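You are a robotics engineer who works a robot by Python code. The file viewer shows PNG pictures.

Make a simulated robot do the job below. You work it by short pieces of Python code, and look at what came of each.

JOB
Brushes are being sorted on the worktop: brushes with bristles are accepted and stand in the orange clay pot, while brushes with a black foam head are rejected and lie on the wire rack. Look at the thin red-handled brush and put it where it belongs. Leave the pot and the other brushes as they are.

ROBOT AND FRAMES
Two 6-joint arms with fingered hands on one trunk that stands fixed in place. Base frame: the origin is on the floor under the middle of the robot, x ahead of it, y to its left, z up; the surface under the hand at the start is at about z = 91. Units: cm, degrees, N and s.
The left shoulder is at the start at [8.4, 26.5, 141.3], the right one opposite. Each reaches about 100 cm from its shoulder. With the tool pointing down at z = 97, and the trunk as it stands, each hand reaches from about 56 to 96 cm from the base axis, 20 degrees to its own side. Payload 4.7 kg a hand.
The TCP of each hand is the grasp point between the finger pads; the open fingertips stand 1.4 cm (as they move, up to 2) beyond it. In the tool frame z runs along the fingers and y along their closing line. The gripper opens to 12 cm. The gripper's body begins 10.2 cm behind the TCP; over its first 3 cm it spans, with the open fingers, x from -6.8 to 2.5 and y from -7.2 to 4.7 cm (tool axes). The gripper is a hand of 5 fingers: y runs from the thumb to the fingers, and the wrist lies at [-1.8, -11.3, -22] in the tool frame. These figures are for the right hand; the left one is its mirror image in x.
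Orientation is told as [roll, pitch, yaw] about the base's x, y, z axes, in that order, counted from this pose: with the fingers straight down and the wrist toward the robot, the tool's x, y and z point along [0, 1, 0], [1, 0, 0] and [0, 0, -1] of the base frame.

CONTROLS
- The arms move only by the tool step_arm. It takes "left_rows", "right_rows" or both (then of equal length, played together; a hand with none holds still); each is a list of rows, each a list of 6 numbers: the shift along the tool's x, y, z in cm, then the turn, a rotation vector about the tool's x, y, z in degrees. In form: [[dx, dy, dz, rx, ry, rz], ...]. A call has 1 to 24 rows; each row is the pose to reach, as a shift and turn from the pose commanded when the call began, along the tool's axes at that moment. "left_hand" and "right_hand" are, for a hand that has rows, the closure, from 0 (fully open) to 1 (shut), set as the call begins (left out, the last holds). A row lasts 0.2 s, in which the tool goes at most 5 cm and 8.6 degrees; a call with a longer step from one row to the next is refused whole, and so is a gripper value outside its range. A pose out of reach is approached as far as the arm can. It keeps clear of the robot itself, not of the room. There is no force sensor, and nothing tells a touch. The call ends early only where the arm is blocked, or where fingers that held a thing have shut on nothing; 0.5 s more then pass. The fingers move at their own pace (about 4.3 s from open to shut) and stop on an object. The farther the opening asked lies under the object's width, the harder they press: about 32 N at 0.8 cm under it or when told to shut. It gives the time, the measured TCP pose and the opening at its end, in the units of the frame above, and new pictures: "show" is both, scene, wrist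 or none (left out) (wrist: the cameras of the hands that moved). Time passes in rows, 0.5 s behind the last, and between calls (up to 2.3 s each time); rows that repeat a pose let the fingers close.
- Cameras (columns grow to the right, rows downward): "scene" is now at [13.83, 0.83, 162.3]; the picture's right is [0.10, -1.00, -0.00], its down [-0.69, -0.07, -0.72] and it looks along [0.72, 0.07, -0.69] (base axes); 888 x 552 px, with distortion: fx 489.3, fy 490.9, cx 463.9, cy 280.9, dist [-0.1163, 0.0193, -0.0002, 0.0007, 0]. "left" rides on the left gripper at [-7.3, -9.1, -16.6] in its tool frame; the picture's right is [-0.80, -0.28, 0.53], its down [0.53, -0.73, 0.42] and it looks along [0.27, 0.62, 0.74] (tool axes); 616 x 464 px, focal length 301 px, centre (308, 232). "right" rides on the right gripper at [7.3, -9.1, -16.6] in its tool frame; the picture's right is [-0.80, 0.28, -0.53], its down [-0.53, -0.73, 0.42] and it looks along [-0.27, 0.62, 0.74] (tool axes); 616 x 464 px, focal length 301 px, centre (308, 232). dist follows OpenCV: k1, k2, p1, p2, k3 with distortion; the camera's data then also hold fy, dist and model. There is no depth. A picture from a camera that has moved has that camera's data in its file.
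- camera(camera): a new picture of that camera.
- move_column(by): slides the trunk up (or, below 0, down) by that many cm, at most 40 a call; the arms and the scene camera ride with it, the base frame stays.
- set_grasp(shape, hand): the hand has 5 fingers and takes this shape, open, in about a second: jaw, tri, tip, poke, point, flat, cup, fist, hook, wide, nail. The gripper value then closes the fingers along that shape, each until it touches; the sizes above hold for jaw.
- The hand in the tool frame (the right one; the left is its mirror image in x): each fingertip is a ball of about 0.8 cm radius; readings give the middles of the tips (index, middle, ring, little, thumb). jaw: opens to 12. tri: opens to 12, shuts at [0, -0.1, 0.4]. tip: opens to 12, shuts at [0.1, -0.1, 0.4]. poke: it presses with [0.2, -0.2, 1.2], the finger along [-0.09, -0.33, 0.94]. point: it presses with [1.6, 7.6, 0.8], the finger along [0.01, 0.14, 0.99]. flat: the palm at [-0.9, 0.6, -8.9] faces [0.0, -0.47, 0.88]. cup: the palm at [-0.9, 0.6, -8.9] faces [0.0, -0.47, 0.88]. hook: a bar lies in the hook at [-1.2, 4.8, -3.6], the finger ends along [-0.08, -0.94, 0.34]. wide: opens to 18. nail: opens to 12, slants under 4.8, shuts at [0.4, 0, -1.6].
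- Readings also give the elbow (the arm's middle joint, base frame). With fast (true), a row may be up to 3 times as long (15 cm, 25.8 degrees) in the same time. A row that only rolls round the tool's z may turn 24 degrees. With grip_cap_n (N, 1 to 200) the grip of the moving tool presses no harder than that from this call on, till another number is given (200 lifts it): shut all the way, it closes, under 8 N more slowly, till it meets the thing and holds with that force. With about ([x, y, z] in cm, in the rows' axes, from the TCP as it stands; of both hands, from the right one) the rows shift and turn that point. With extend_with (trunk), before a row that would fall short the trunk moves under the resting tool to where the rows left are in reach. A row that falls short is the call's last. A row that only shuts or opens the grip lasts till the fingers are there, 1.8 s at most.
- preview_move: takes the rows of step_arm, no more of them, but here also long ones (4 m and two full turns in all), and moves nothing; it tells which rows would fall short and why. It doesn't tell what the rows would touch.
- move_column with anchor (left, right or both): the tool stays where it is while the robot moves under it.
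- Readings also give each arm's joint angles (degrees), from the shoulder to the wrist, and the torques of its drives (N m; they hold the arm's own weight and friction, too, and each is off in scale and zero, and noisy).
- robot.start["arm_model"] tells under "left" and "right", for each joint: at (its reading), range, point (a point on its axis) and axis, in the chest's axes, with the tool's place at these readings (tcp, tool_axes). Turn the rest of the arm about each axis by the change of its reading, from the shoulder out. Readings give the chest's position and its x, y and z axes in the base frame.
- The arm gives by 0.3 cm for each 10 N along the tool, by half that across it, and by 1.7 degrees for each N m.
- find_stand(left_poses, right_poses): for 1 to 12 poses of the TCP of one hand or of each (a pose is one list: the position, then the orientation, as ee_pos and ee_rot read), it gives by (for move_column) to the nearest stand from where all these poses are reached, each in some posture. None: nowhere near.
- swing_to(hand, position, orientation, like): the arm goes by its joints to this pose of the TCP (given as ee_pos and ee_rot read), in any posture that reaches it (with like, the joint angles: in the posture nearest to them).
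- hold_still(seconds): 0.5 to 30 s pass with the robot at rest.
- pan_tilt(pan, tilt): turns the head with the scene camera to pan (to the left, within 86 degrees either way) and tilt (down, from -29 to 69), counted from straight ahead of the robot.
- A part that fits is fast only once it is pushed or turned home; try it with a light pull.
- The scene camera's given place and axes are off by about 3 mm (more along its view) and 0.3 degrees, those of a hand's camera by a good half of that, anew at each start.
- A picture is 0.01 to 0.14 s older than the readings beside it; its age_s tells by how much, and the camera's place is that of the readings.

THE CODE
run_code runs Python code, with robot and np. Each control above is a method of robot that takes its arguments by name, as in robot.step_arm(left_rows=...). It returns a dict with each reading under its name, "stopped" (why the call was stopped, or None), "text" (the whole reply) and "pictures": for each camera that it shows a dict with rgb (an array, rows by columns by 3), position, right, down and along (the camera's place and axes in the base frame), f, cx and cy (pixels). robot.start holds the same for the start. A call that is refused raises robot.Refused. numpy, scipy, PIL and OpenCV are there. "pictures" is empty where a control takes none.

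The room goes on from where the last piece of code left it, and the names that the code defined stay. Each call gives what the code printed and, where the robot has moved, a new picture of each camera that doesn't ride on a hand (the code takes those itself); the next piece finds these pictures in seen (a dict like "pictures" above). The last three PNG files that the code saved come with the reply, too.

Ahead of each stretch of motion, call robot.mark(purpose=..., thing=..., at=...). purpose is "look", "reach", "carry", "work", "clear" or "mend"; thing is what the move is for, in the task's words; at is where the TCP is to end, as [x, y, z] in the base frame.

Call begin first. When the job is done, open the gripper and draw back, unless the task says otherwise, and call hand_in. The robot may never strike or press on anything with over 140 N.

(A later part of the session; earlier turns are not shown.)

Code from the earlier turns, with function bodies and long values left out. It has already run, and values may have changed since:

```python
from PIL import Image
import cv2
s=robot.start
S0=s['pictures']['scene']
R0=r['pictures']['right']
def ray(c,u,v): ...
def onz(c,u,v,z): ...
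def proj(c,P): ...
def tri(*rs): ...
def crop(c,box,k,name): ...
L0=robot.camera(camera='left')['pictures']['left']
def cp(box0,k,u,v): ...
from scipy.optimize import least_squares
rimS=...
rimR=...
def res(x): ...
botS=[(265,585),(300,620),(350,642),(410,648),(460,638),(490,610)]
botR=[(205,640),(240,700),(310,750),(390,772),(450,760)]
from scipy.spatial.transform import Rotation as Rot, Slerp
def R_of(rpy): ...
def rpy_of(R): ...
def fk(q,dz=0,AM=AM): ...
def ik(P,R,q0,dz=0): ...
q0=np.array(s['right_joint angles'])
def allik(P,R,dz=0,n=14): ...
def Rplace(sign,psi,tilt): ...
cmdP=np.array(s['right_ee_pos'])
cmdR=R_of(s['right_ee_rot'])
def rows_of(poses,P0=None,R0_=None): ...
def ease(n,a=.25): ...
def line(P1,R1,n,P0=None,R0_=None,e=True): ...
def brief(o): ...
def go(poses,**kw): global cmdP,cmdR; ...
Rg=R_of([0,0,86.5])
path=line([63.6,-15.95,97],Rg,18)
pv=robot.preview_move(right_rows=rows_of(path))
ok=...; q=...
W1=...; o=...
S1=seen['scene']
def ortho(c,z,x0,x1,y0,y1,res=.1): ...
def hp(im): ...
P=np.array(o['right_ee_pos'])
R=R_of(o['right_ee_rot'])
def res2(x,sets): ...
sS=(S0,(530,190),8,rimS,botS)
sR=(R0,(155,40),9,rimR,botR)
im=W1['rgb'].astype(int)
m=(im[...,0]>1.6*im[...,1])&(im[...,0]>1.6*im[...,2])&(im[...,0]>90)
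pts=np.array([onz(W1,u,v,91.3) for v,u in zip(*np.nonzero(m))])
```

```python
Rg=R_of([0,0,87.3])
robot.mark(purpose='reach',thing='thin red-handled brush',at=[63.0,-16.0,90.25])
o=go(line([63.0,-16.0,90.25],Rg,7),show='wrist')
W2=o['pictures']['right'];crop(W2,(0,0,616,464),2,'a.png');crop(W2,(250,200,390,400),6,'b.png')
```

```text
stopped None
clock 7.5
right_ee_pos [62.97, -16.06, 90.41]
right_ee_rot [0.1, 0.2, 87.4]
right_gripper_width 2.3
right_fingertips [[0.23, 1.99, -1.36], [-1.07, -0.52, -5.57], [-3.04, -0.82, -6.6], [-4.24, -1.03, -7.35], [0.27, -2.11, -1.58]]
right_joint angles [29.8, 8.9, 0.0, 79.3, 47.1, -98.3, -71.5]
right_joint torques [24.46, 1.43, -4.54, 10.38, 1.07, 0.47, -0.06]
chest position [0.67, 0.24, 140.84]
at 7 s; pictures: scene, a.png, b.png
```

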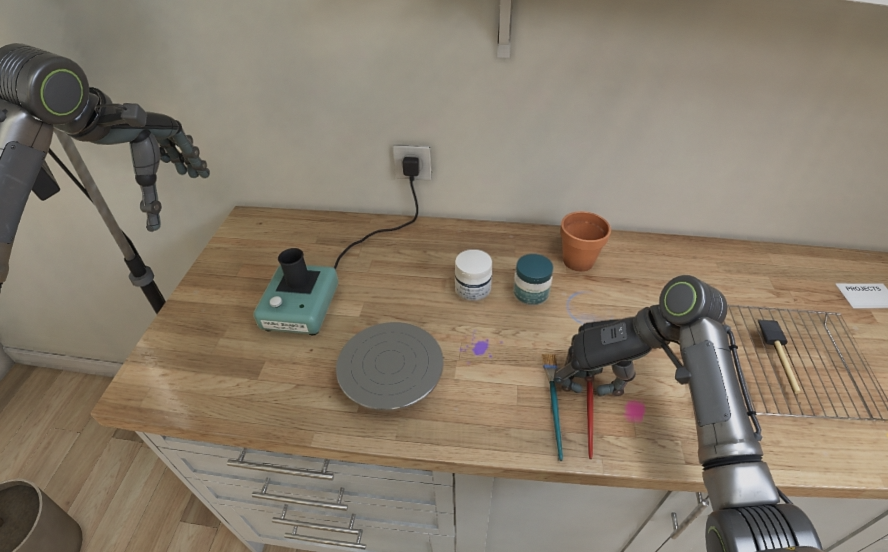

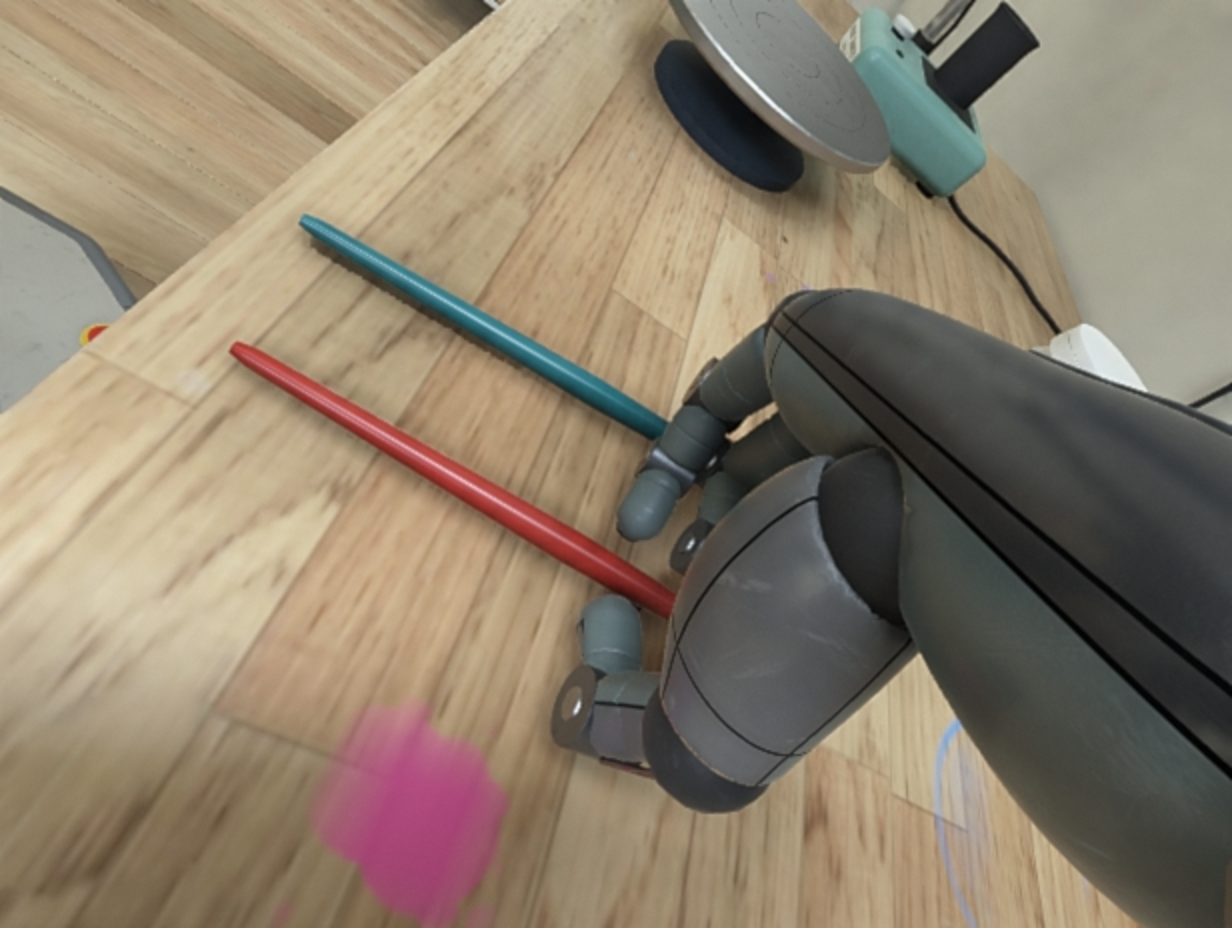

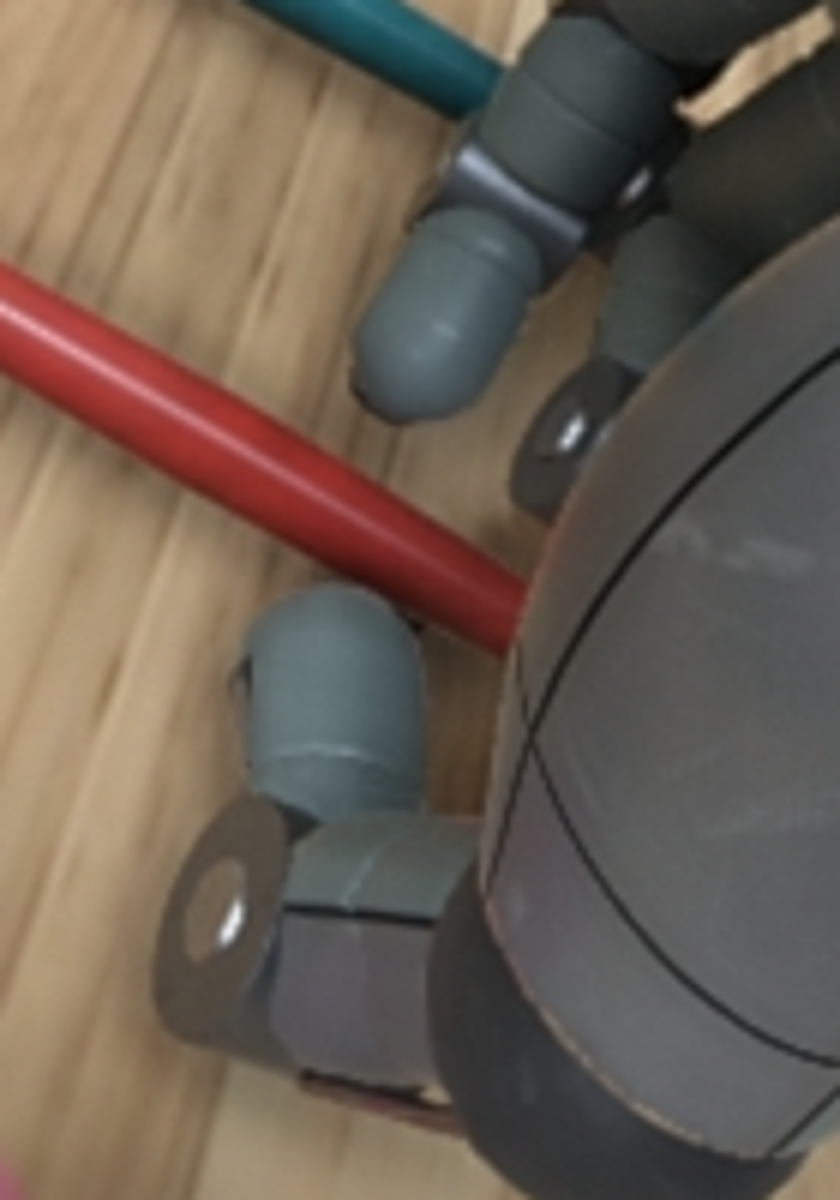

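```python
def hp2(im):
    g=cv2.cvtColor(im,cv2.COLOR_RGB2GRAY).astype(np.float32)
    return cv2.GaussianBlur(g,(0,0),1.5)-cv2.GaussianBlur(g,(0,0),15)
for (x,y) in [(55,-23),(59.5,-23.5),(50,-18),(53,-19.5),(58,-19.5),(53,-13),(58,-13),(53,-5),(60,-4),(52,3),(66,0)]:
    h=1.6;rs=.04
    A=hp2(ortho(W1,90.8,x-h,x+h,y-h,y+h,rs));B=hp2(ortho(W2,90.8,x-h-.6,x+h+.6,y-h-.6,y+h+.6,rs))
    m=cv2.matchTemplate(B,A,cv2.TM_CCOEFF_NORMED);_,mx,_,l=cv2.minMaxLoc(m)
    d=np.array([-(l[1]-15)*rs,-(l[0]-15)*rs,0]);P=np.array([x,y,90.8])
    print((x,y),round(mx,2),d,*tri(ray(W1,*proj(W1,P)[0]),ray(W2,*proj(W2,P+d)[0])))
im=W2['rgb'].astype(int)
m=(im[...,0]>1.9*im[...,1])&(im[...,0]>1.9*im[...,2])&(im[...,0]>60)
pts=np.array([onz(W2,u,v,91.3) for v,u in zip(*np.nonzero(m))])
for x in range(51,64,2):
    k=np.abs(pts[:,0]-x)<.5
    print(x,round((pts[k,1].max()+pts[k,1].min())/2,2),round(np.ptp(pts[k,1]),2))
crop(seen['scene'],(535,310,675,430),8,'c.png')
print(W1['position'],W2['position'])
```

```text
(55, -23) 0.94 [0.12 0.24 0.  ] [ 55.15 -23.37  95.88] [0.02, 0.02]
(59.5, -23.5) 0.87 [0.12 0.44 0.  ] [ 58.92 -23.5   93.71] [0.16, 0.16]
(50, -18) 0.98 [0.08 0.24 0.  ] [ 50.37 -18.29  91.95] [0.09, 0.09]
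(53, -19.5) 0.97 [0.12 0.28 0.  ] [ 53.34 -20.    93.06] [0.08, 0.08]
(58, -19.5) 0.97 [0.12 0.28 0.  ] [ 57.74 -20.    93.05] [0.02, 0.02]
(53, -13) 0.95 [0.08 0.24 0.  ] [ 53.17 -13.53  91.84] [0.05, 0.05]
(58, -13) 0.92 [0.08 0.24 0.  ] [ 57.89 -13.55  91.88] [0.0, 0.0]
(53, -5) 0.98 [0.08 0.32 0.  ] [53.15 -5.75 91.67] [0.05, 0.05]
(60, -4) 0.99 [0.08 0.32 0.  ] [59.84 -4.75 91.62] [0.0, 0.0]
(52, 3) 0.9 [0.08 0.36 0.  ] [52.17  2.14 91.51] [0.05, 0.05]
(66, 0) 0.16 [-0.6  0.6  0. ] [65.22 -0.87 91.69] [0.38, 0.38]
51 -15.23 0.65
53 -15.32 0.76
55 -15.4 0.89
57 -15.48 1.0
59 -15.54 1.1
61 -15.61 1.21
63 -15.67 1.13
[ 55.61 -24.62 113.63] [ 55.28 -24.72 107.05]
at 7 s; pictures: c.png
```

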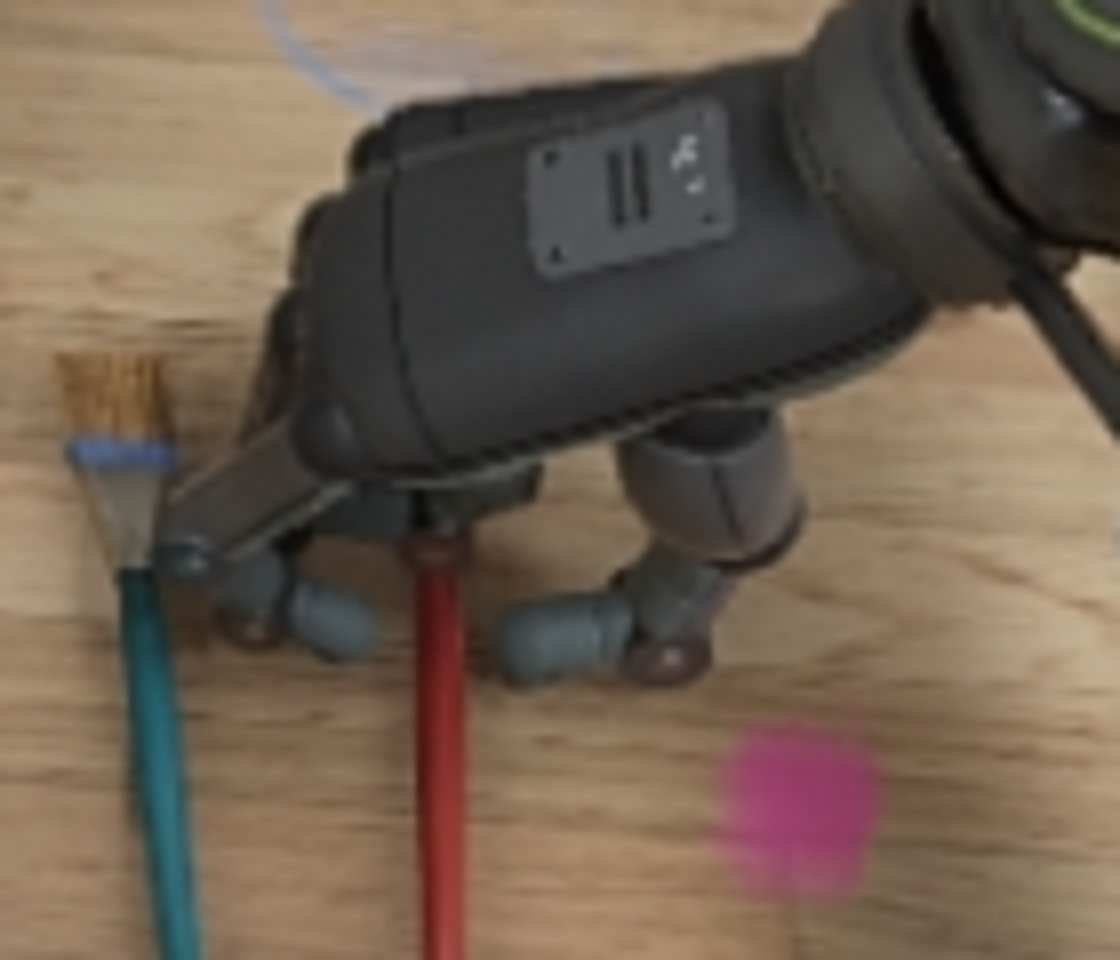

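```python
print(fk([32.8, 10.5, 0.0, 85.8, 49.9, -103.6, -63.5])[0],fk(o['right_joint angles'])[0])
robot.mark(purpose='reach',thing='thin red-handled brush',at=[63.0,-16.0,89.9])
o=go(line([63.0,-16.0,89.9],Rg,1,e=False),show='wrist')
print(fk(o['right_joint angles'])[0])
W3=o['pictures']['right'];crop(W3,(250,200,390,400),6,'b.png')
```

```text
[ 63.07 -15.99  97.34] [ 62.42 -16.14  90.73]
stopped None
clock 8.0
right_ee_pos [62.87, -16.02, 90.29]
right_ee_rot [0.0, -0.1, 87.5]
right_gripper_width 2.34
right_fingertips [[0.29, 2.0, -1.54], [-1.07, -0.52, -5.57], [-3.04, -0.82, -6.6], [-4.24, -1.03, -7.35], [0.27, -2.11, -1.58]]
right_joint angles [29.7, 8.9, 0.0, 79.2, 47.2, -98.0, -71.7]
right_joint torques [21.55, 1.97, -4.26, 8.38, 0.62, 0.16, -0.12]
chest position [0.61, 0.28, 140.85]
[ 62.44 -16.11  90.61]
at 8 s; pictures: scene, b.png
```

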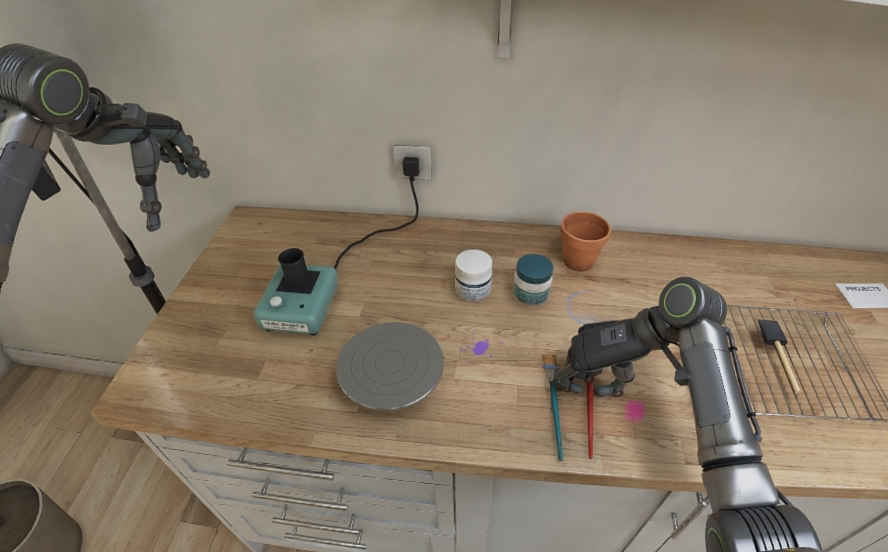

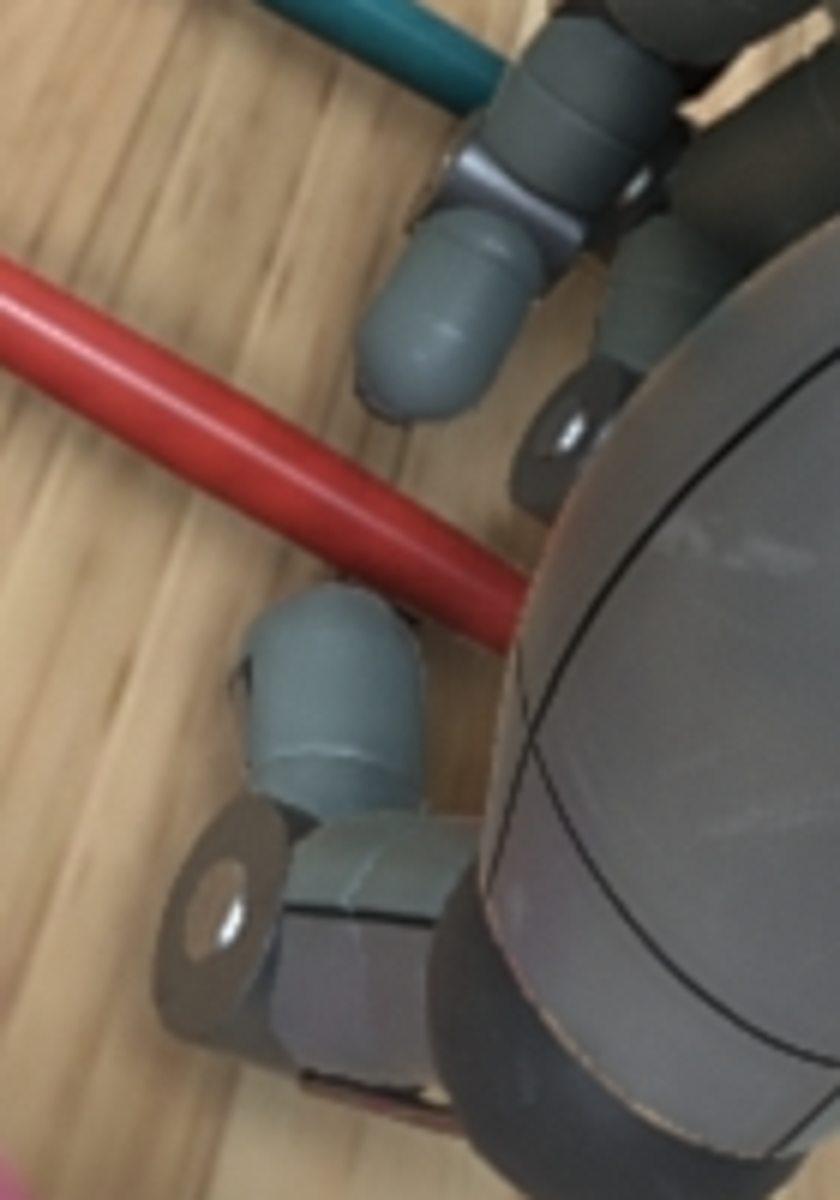

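```python
robot.mark(purpose='reach',thing='thin red-handled brush',at=[63.0,-16.0,90.0])
o=go([(cmdP,cmdR)],right_hand=1,grip_cap_n=5,show='wrist')
W4=o['pictures']['right'];crop(W4,(0,0,616,464),2,'a.png');crop(W4,(250,200,390,400),6,'b.png')
```

```text
stopped None
clock 9.9
right_ee_pos [63.0, -15.82, 90.26]
right_ee_rot [0.1, -0.2, 87.6]
right_gripper_width 0.73
right_fingertips [[0.43, 0.95, -1.58], [-0.98, -0.4, -6.44], [-2.88, -0.87, -7.25], [-4.25, -0.92, -8.06], [0.23, -1.28, -1.7]]
right_joint angles [29.8, 8.8, 0.0, 78.9, 47.2, -97.9, -71.8]
right_joint torques [22.21, 3.26, -4.09, 8.93, 0.19, 0.12, -0.08]
chest position [0.55, 0.22, 140.79]
at 10 s; pictures: scene, a.png, b.png
```

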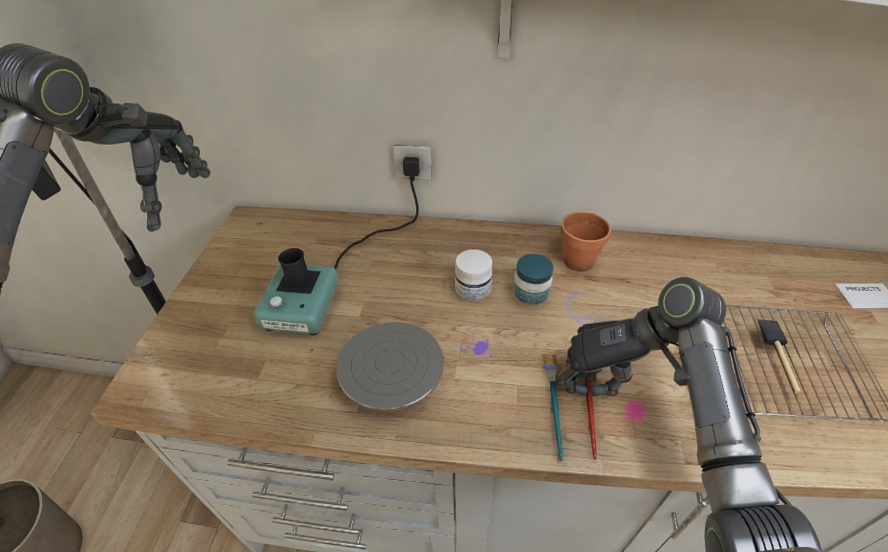

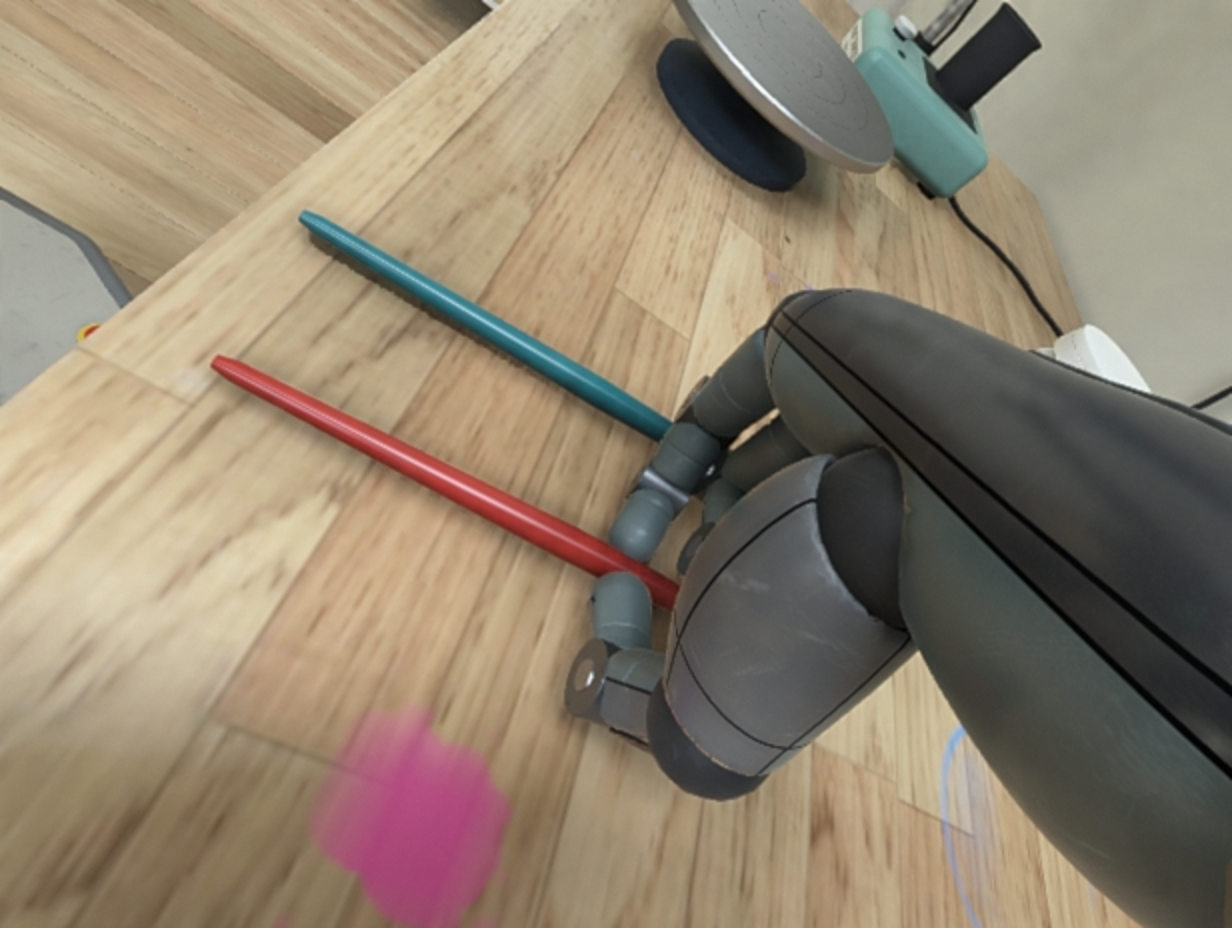

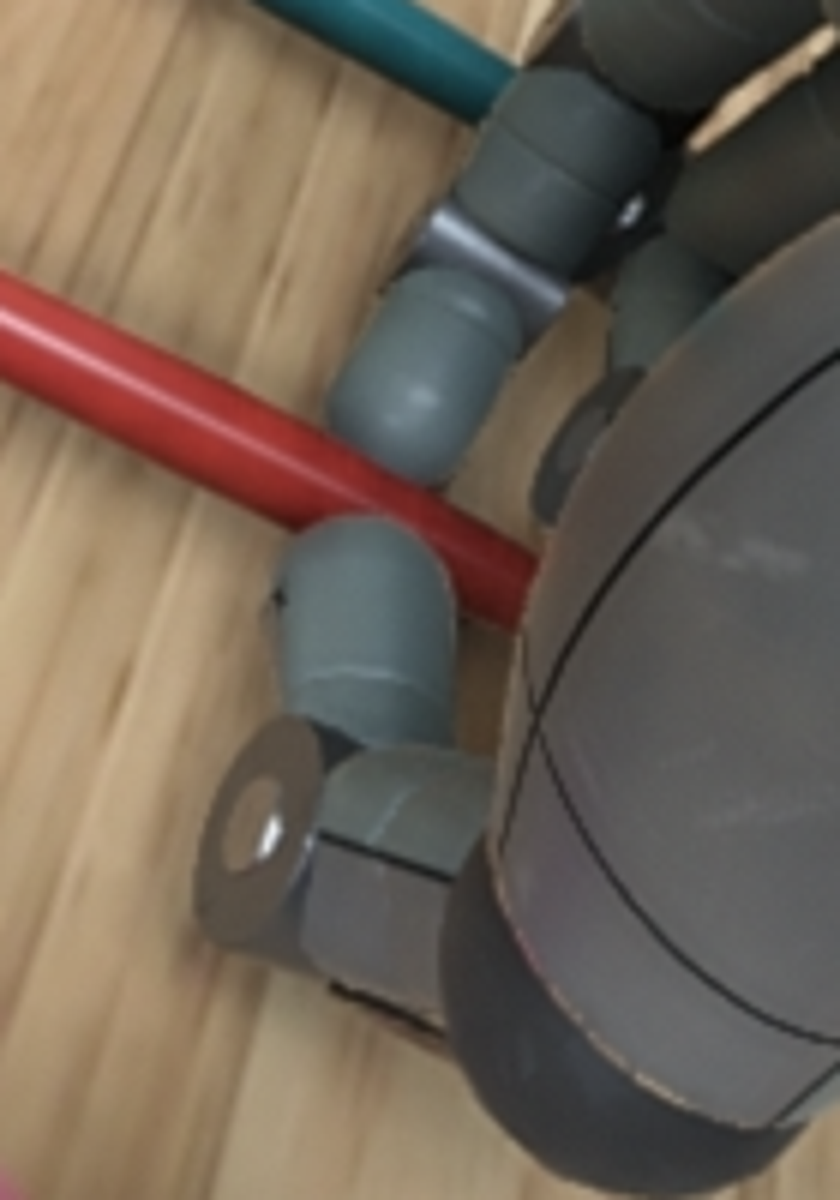

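```python
robot.mark(purpose='carry',thing='thin red-handled brush',at=[63.0,-16.0,95.5])
o=go(line([63.0,-16.0,95.5],Rg,7,e=False),show='wrist')
W5=o['pictures']['right'];crop(W5,(0,0,616,464),2,'a.png');crop(W5,(250,200,390,400),6,'b.png')
S5=robot.camera(camera='scene')['pictures']['scene'];crop(S5,(535,300,675,470),7,'c.png')
```

```text
stopped None
clock 11.9
right_ee_pos [62.76, -15.95, 95.72]
right_ee_rot [0.0, 0.0, 87.5]
right_gripper_width 0.61
right_fingertips [[0.45, 1.05, -1.51], [-1.0, -0.3, -6.82], [-2.99, -0.58, -7.63], [-4.38, -0.79, -8.27], [0.23, -1.28, -1.7]]
right_joint angles [31.6, 10.1, 0.0, 85.7, 49.5, -103.5, -65.4]
right_joint torques [25.99, 2.64, -4.24, 9.7, 1.22, 0.46, 0.04]
chest position [0.55, 0.18, 140.76]
at 12 s; pictures: scene, a.png, b.png, c.png
```

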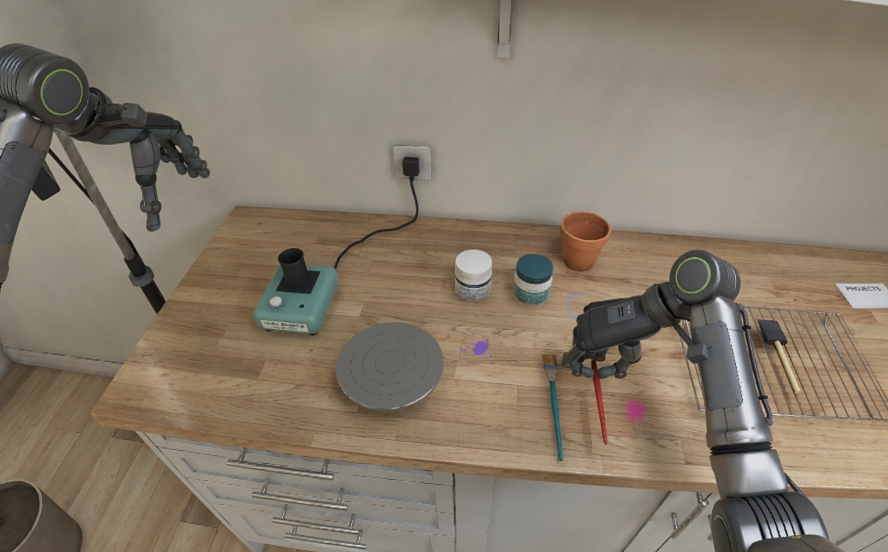

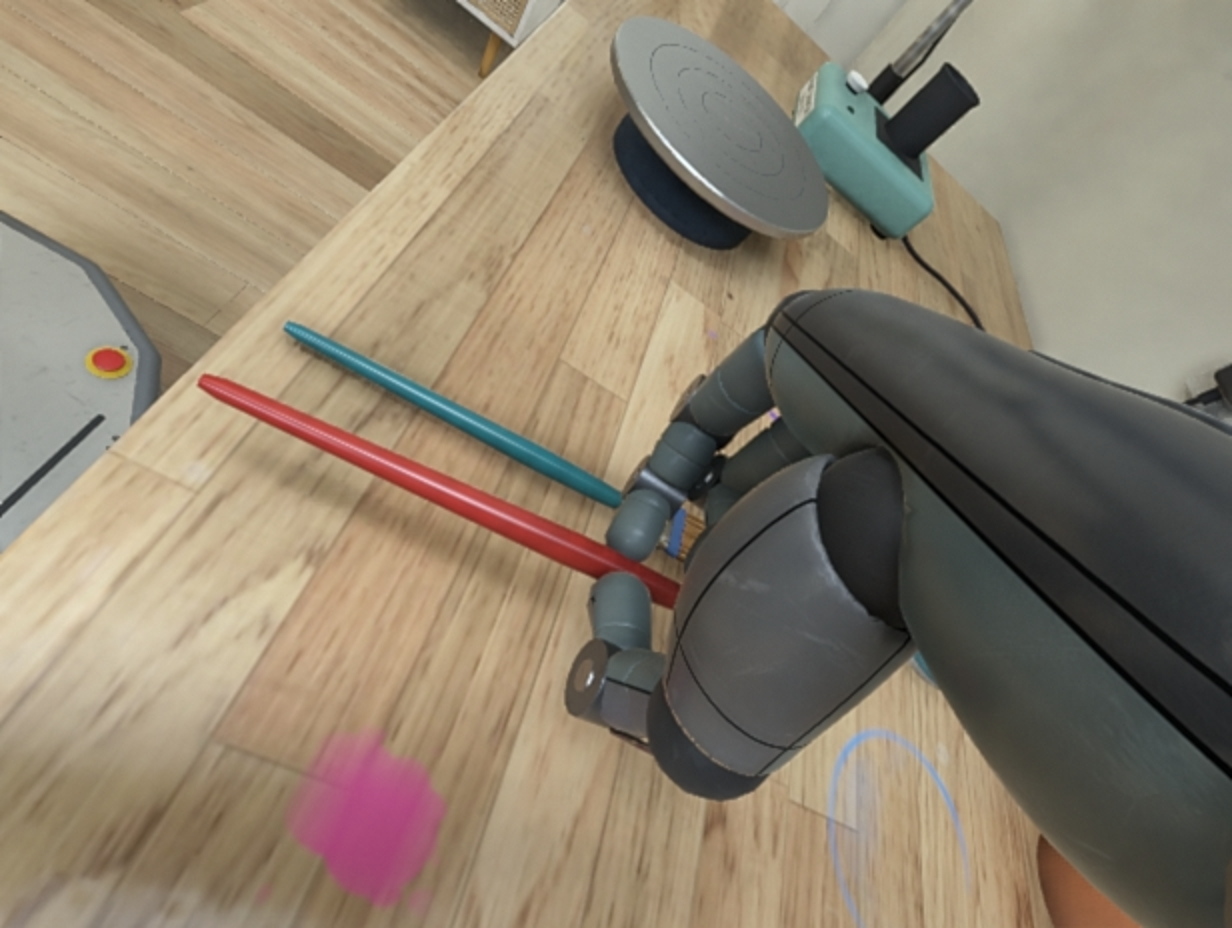

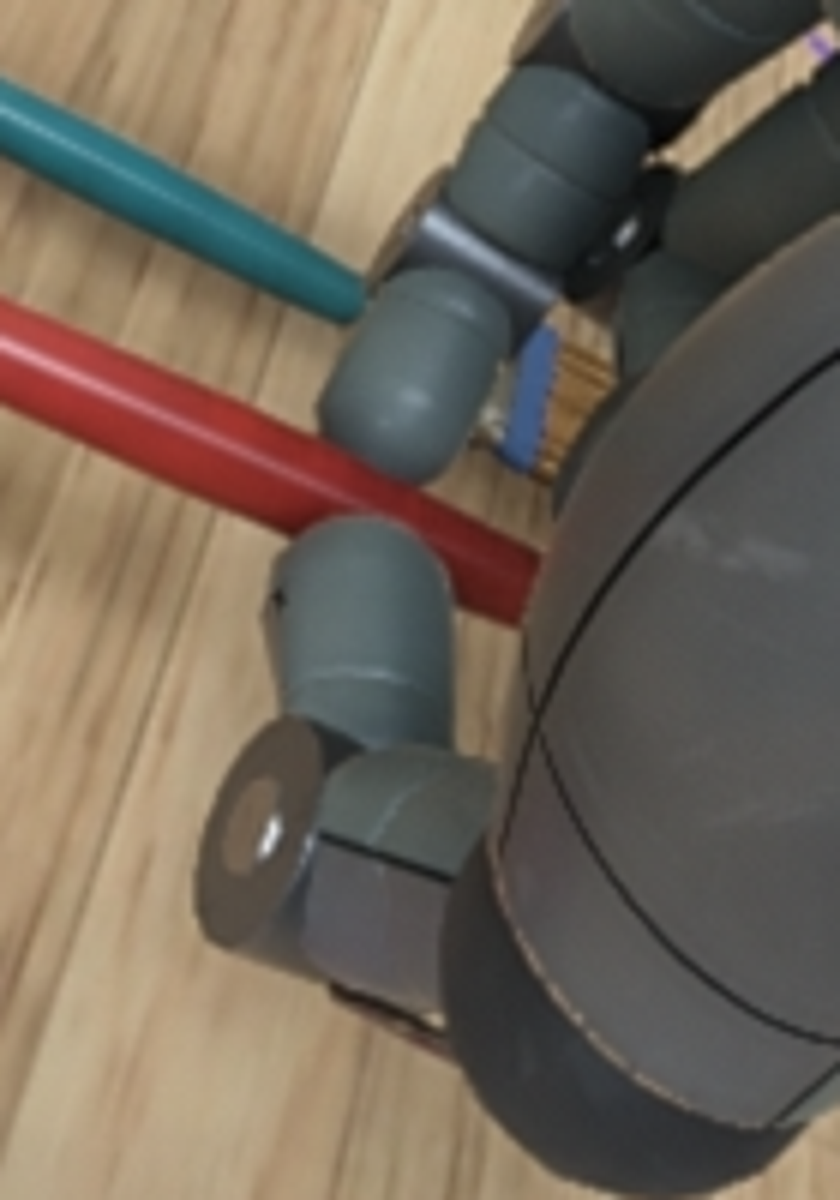

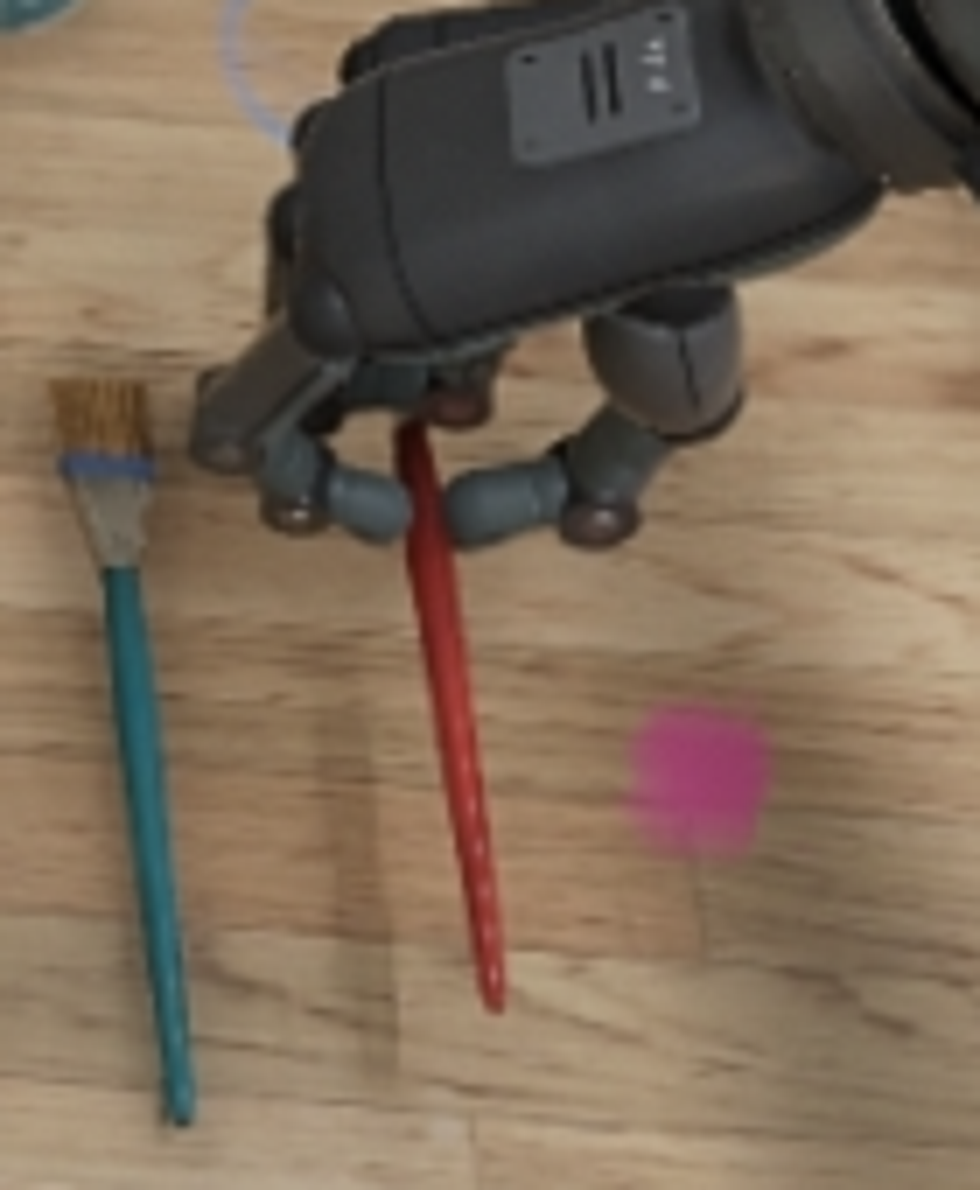

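```python
P=np.array(o['right_ee_pos']);R=R_of(o['right_ee_rot'])
E,e=tri(ray(S5,*cp((535,300),7,494,1010)),ray(W5,*cp((0,0),2,200,380)));print(E,e,R.T@(E-P))
def plane(c,a,b):
    o_,d1=ray(c,*a);_,d2=ray(c,*b);n=np.cross(d1,d2);n/=np.linalg.norm(n);return n,n@o_
n1,d1=plane(S5,cp((535,300),7,494,1010),cp((535,300),7,430,560))
n2,d2=plane(W5,cp((0,0),2,200,380),cp((0,0),2,580,553))
G=np.linalg.solve(np.array([n1,n2,R[:,0]]),[d1,d2,R[:,0]@P+.35]);print(R.T@(G-P),np.linalg.norm(G-E))
Et=R.T@(E-P);Gt=np.array([.35,-.08,-1.35])
ax=(Et-Gt)/np.linalg.norm(Et-Gt);print(ax)
qn=np.array(o['right_joint angles'])
def Rpl(psi,tilt,side=0):
    # brush axis leaning 'tilt' away along psi
    Rf=Rot.align_vectors([[1,0,0]],[ax])[0].as_matrix()
    return Rot.from_euler('z',psi,degrees=True).as_matrix()@Rot.from_euler('x',side,degrees=True).as_matrix()@Rplace(-1,0,tilt)@Rf
POT=np.array([97.0,-16.2])
for psi in (-25,-15,-8,0):
  for tilt in (5,15):
    Rp=Rpl(psi,tilt)
    Ph=np.r_[POT,103.5]-Rp@Et
    q=qn;qs=[];es=[]
    for Pp,Rr in line(Ph,Rp,12):
        q,e=ik(Pp,Rr,q);qs.append(q);es.append(e)
    qh=q
    for z in np.linspace(103.5,91.8,6):
        q,e=ik(np.r_[POT+[1,0],z]-Rp@Et,Rp,q);es.append(e)
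    print(psi,tilt,Ph,qh,q,round(max(es),2))
```

```text
[ 49.92 -16.38  96.28] [0.11, 0.11] [12.81 -0.99 -0.56]
[ 0.35  0.2  -1.01] 12.528959044801203
[ 1.   -0.07  0.06]
-25 5 [ 99.27 -17.2  116.12] [ 50.67   4.7    0.    54.82  10.2  -17.45 -82.34] [  52.94    3.72    0.     32.49   99.38   -2.54 -172.  ] 1.21
-25 15 [101.22 -18.11 115.5 ] [ 56.49   7.19   0.    47.34  17.01 -23.86 -80.59] [  61.84    5.81    0.     16.63  107.4    -5.71 -172.  ] 0.98
-15 5 [ 99.41 -16.79 116.12] [  50.81    8.11    0.     53.33   49.4   -20.64 -118.41] [  53.11    6.54    0.     31.52   99.94  -14.34 -172.  ] 1.44
-15 15 [101.49 -17.34 115.5 ] [  57.43   10.03    0.     44.04   47.25  -26.22 -109.47] [  62.43    8.03    0.     14.62  105.66  -16.9  -172.  ] 1.5
-8 5 [ 99.46 -16.49 116.12] [  51.87   10.44    0.     50.12   69.57  -25.79 -136.74] [  53.91    8.41    0.     29.86  100.24  -22.22 -172.  ] 1.9
-8 15 [101.6  -16.79 115.5 ] [  59.23   11.92    0.     39.16   65.38  -30.28 -127.29] [  62.83    9.34    0.     13.6   104.2   -23.87 -172.  ] 2.2
0 5 [ 99.48 -16.14 116.12] [  54.29   12.91    0.     43.78   86.2   -33.61 -152.19] [  55.15   10.26    0.     27.55  100.24  -30.46 -172.  ] 2.71
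0 15 [101.63 -16.14 115.5 ] [  63.21   13.87    0.     29.16   82.89  -36.96 -145.91] [  63.16   10.58    0.     12.94  102.32  -30.88 -172.  ] 3.23
at 12 s; pictures: none, as the robot has not moved
```

```python
for psi in (-55,-45,-35,-20):
  for tilt,side in ((15,0),(10,-12),(0,-15),(0,0)):
    Rp=Rpl(psi,tilt,side)
    up=-Rp@ax;dl=up[:2]/max(np.linalg.norm(up[:2]),1e-3)
    Ph=np.r_[POT+dl,103.5]-Rp@Et
    q=qn;qs=[];es=[]
    for Pp,Rr in line(Ph,Rp,10):
        q,e=ik(Pp,Rr,q);qs.append(q);es.append(e)
    qh=q
    for z in np.linspace(103.5,91.8,5):
        q,e=ik(np.r_[POT+dl,z]-Rp@Et,Rp,q);es.append(e)
    print(psi,tilt,side,up,qh.round(),q.round(),round(max(es),2))
```

```text
-55 15 0 [ 0.15 -0.21  0.97] [ 65.   1.   0.  32. -54. -36.  -9.] [ 66.   0.   0.  10. -86. -26.  29.] 2.01
-55 10 -12 [ 0.27 -0.02  0.96] [ 76.  -1.   0.  10. -63. -32.  -5.] [ 68.  -1.   0.  10. -76. -25.   8.] 4.61
-55 0 -15 [0.21 0.15 0.97] [ 75.  -4.   0.  10. -77. -34.  -1.] [ 66.  -4.   0.  10. -91. -28.  12.] 4.83
-55 0 0 [-0. -0.  1.] [ 60.  -5.   0.  35. -82. -37.   3.] [  63.   -4.    0.   10. -110.  -36.   40.] 2.04
-45 15 0 [ 0.18 -0.18  0.97] [ 61.   3.   0.  40. -37. -29. -28.] [ 66.   2.   0.  10. -95. -17.  35.] 1.1
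-45 10 -12 [0.27 0.02 0.96] [ 76.   0.   0.  10. -59. -25. -11.] [ 67.  -0.   0.  10. -80. -18.   9.] 3.24
-45 0 -15 [0.18 0.18 0.97] [ 68.  -3.   0.  23. -68. -28. -17.] [  65.   -3.    0.   10. -100.  -21.   18.] 2.99
-45 0 0 [ 0. -0.  1.] [ 54.  -3.   0.  48. -67. -26. -14.] [  62.   -3.    0.   10. -124.  -30.   51.] 0.44
-35 15 0 [ 0.21 -0.15  0.97] [ 59.   5.   0.  44. -12. -24. -52.] [  65.    4.    0.   10. -126.   -7.   64.] 0.61
-35 10 -12 [0.26 0.07 0.96] [ 65.   2.   0.  33. -26. -24. -51.] [ 66.   1.   0.  10. -86.  -9.  12.] 2.07
-35 0 -15 [0.15 0.21 0.97] [ 59.  -1.   0.  41. -38. -22. -51.] [  64.   -2.    0.   10. -118.  -15.   34.] 1.33
-35 0 0 [ 0. -0.  1.] [ 50.   0.   0.  54. -40. -17. -39.] [  53.   -1.    0.   27. -131.  -16.   54.] 0.0
-20 15 0 [ 0.24 -0.09  0.97] [ 59.   9.   0.  42.  37. -22. -99.] [  62.    7.    0.   16.  107.  -12. -172.] 1.09
-20 10 -12 [0.23 0.13 0.96] [ 60.   5.   0.  41.  18. -24. -96.] [  64.    4.    0.   13.   93.   -6. -172.] 1.07
-20 0 -15 [0.09 0.24 0.97] [  54.    2.    0.   51.   14.  -21. -103.] [  55.    1.    0.   28.   83.   -4. -172.] 0.57
-20 0 0 [ 0. -0.  1.] [  48.    5.    0.   57.   34.  -14. -109.] [  47.    4.    0.   41.   96.   -7. -172.] 1.45
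at 12 s; pictures: none, as the robot has not moved
```

```python
Rp=Rpl(-22,14)
up=-Rp@ax;dl=up[:2]/np.linalg.norm(up[:2])
Ph=np.r_[POT+0.7*dl,103.2]-Rp@Et
n=20;ts=ease(n);path=line(Ph,Rp,n)
path=[(np.r_[p[:2],cmdP[2]+(Ph[2]-cmdP[2])*(1-(1-min(t,1))**1.8)],Rr) for (p,Rr),t in zip(path,ts)]
q=qn;ok=True
for p,Rr in path:
    q,e=ik(p,Rr,q);ok&=e<.1;print((p+Rr@Et),q.round())
pv=robot.preview_move(right_rows=rows_of(path));print(pv['text'])
print('tube',tri(ray(S0,290,256),ray(L0,432,236)))
if ok and 'every row is in reach' in pv['text']:
    robot.mark(purpose='carry',thing='thin red-handled brush',at=[float(v) for v in Ph])
    o=go(path,show='both')
    W6=o['pictures']['right'];S6=o['pictures']['scene'];crop(W6,(0,0,616,464),2,'a.png');crop(S6,(530,100,680,290),6,'b.png')
```

```text
[ 50.41 -16.37  96.19] [  32.   10.    0.   83.   49. -102.  -66.]
[ 51.17 -16.32  96.58] [  33.   10.    0.   84.   49. -102.  -66.]
[ 52.47 -16.24  97.19] [  34.   11.    0.   85.   48. -101.  -66.]
[ 54.32 -16.13  97.99] [ 35.  11.   0.  85.  47. -99. -66.]
[ 56.78 -16.01  98.93] [ 37.  11.   0.  86.  45. -97. -67.]
[ 59.59 -15.89  99.85] [ 38.  11.   0.  86.  43. -94. -67.]
[ 62.5  -15.8  100.67] [ 40.  12.   0.  86.  41. -91. -68.]
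[ 65.5  -15.72 101.38] [ 41.  12.   0.  85.  39. -87. -69.]
[ 68.59 -15.68 101.98] [ 43.  11.   0.  84.  36. -83. -71.]
[ 71.76 -15.66 102.48] [ 44.  11.   0.  82.  34. -78. -72.]
[ 75.01 -15.67 102.89] [ 45.  11.   0.  80.  32. -73. -74.]
[ 78.33 -15.71 103.21] [ 46.  10.   0.  77.  30. -67. -76.]
[ 81.72 -15.77 103.43] [ 48.  10.   0.  74.  28. -61. -78.]
[ 85.18 -15.87 103.56] [ 49.  10.   0.  70.  26. -54. -80.]
[ 88.68 -16.   103.6 ] [ 51.   9.   0.  65.  25. -46. -82.]
[ 91.88 -16.15 103.55] [ 52.   9.   0.  59.  25. -38. -84.]
[ 94.39 -16.27 103.44] [ 54.   8.   0.  54.  25. -32. -87.]
[ 96.2  -16.38 103.33] [ 56.   8.   0.  49.  27. -26. -89.]
[ 97.29 -16.44 103.23] [ 57.   8.   0.  46.  28. -23. -91.]
[ 97.65 -16.46 103.2 ] [ 57.   8.   0.  44.  29. -22. -92.]
every row is in reach
right fingertips at the last pose, as now bent (base frame): [[100.6, -16.5, 115.5], [95.8, -16.1, 118.5], [95.5, -16.4, 120.6], [95.1, -16.6, 122.1], [99.6, -18.6, 115.6]]
tube (array([ 78.67,  40.1 , 103.08]), [0.01, 0.01])
stopped None
clock 16.5
right_ee_pos [101.8, -17.91, 115.49]
right_ee_rot [-72.5, -4.2, 66.9]
right_gripper_width 0.54
right_fingertips [[0.45, 1.05, -1.51], [-1.0, -0.3, -6.82], [-2.96, -0.51, -7.62], [-4.38, -0.79, -8.27], [0.23, -1.28, -1.7]]
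right_joint angles [55.7, 8.2, 0.0, 48.4, 26.5, -23.6, -90.0]
right_joint torques [35.48, 4.3, -4.23, 12.38, 0.28, 1.96, 0.04]
chest position [0.73, 0.24, 140.76]
at 16 s; pictures: scene, a.png, b.png
```

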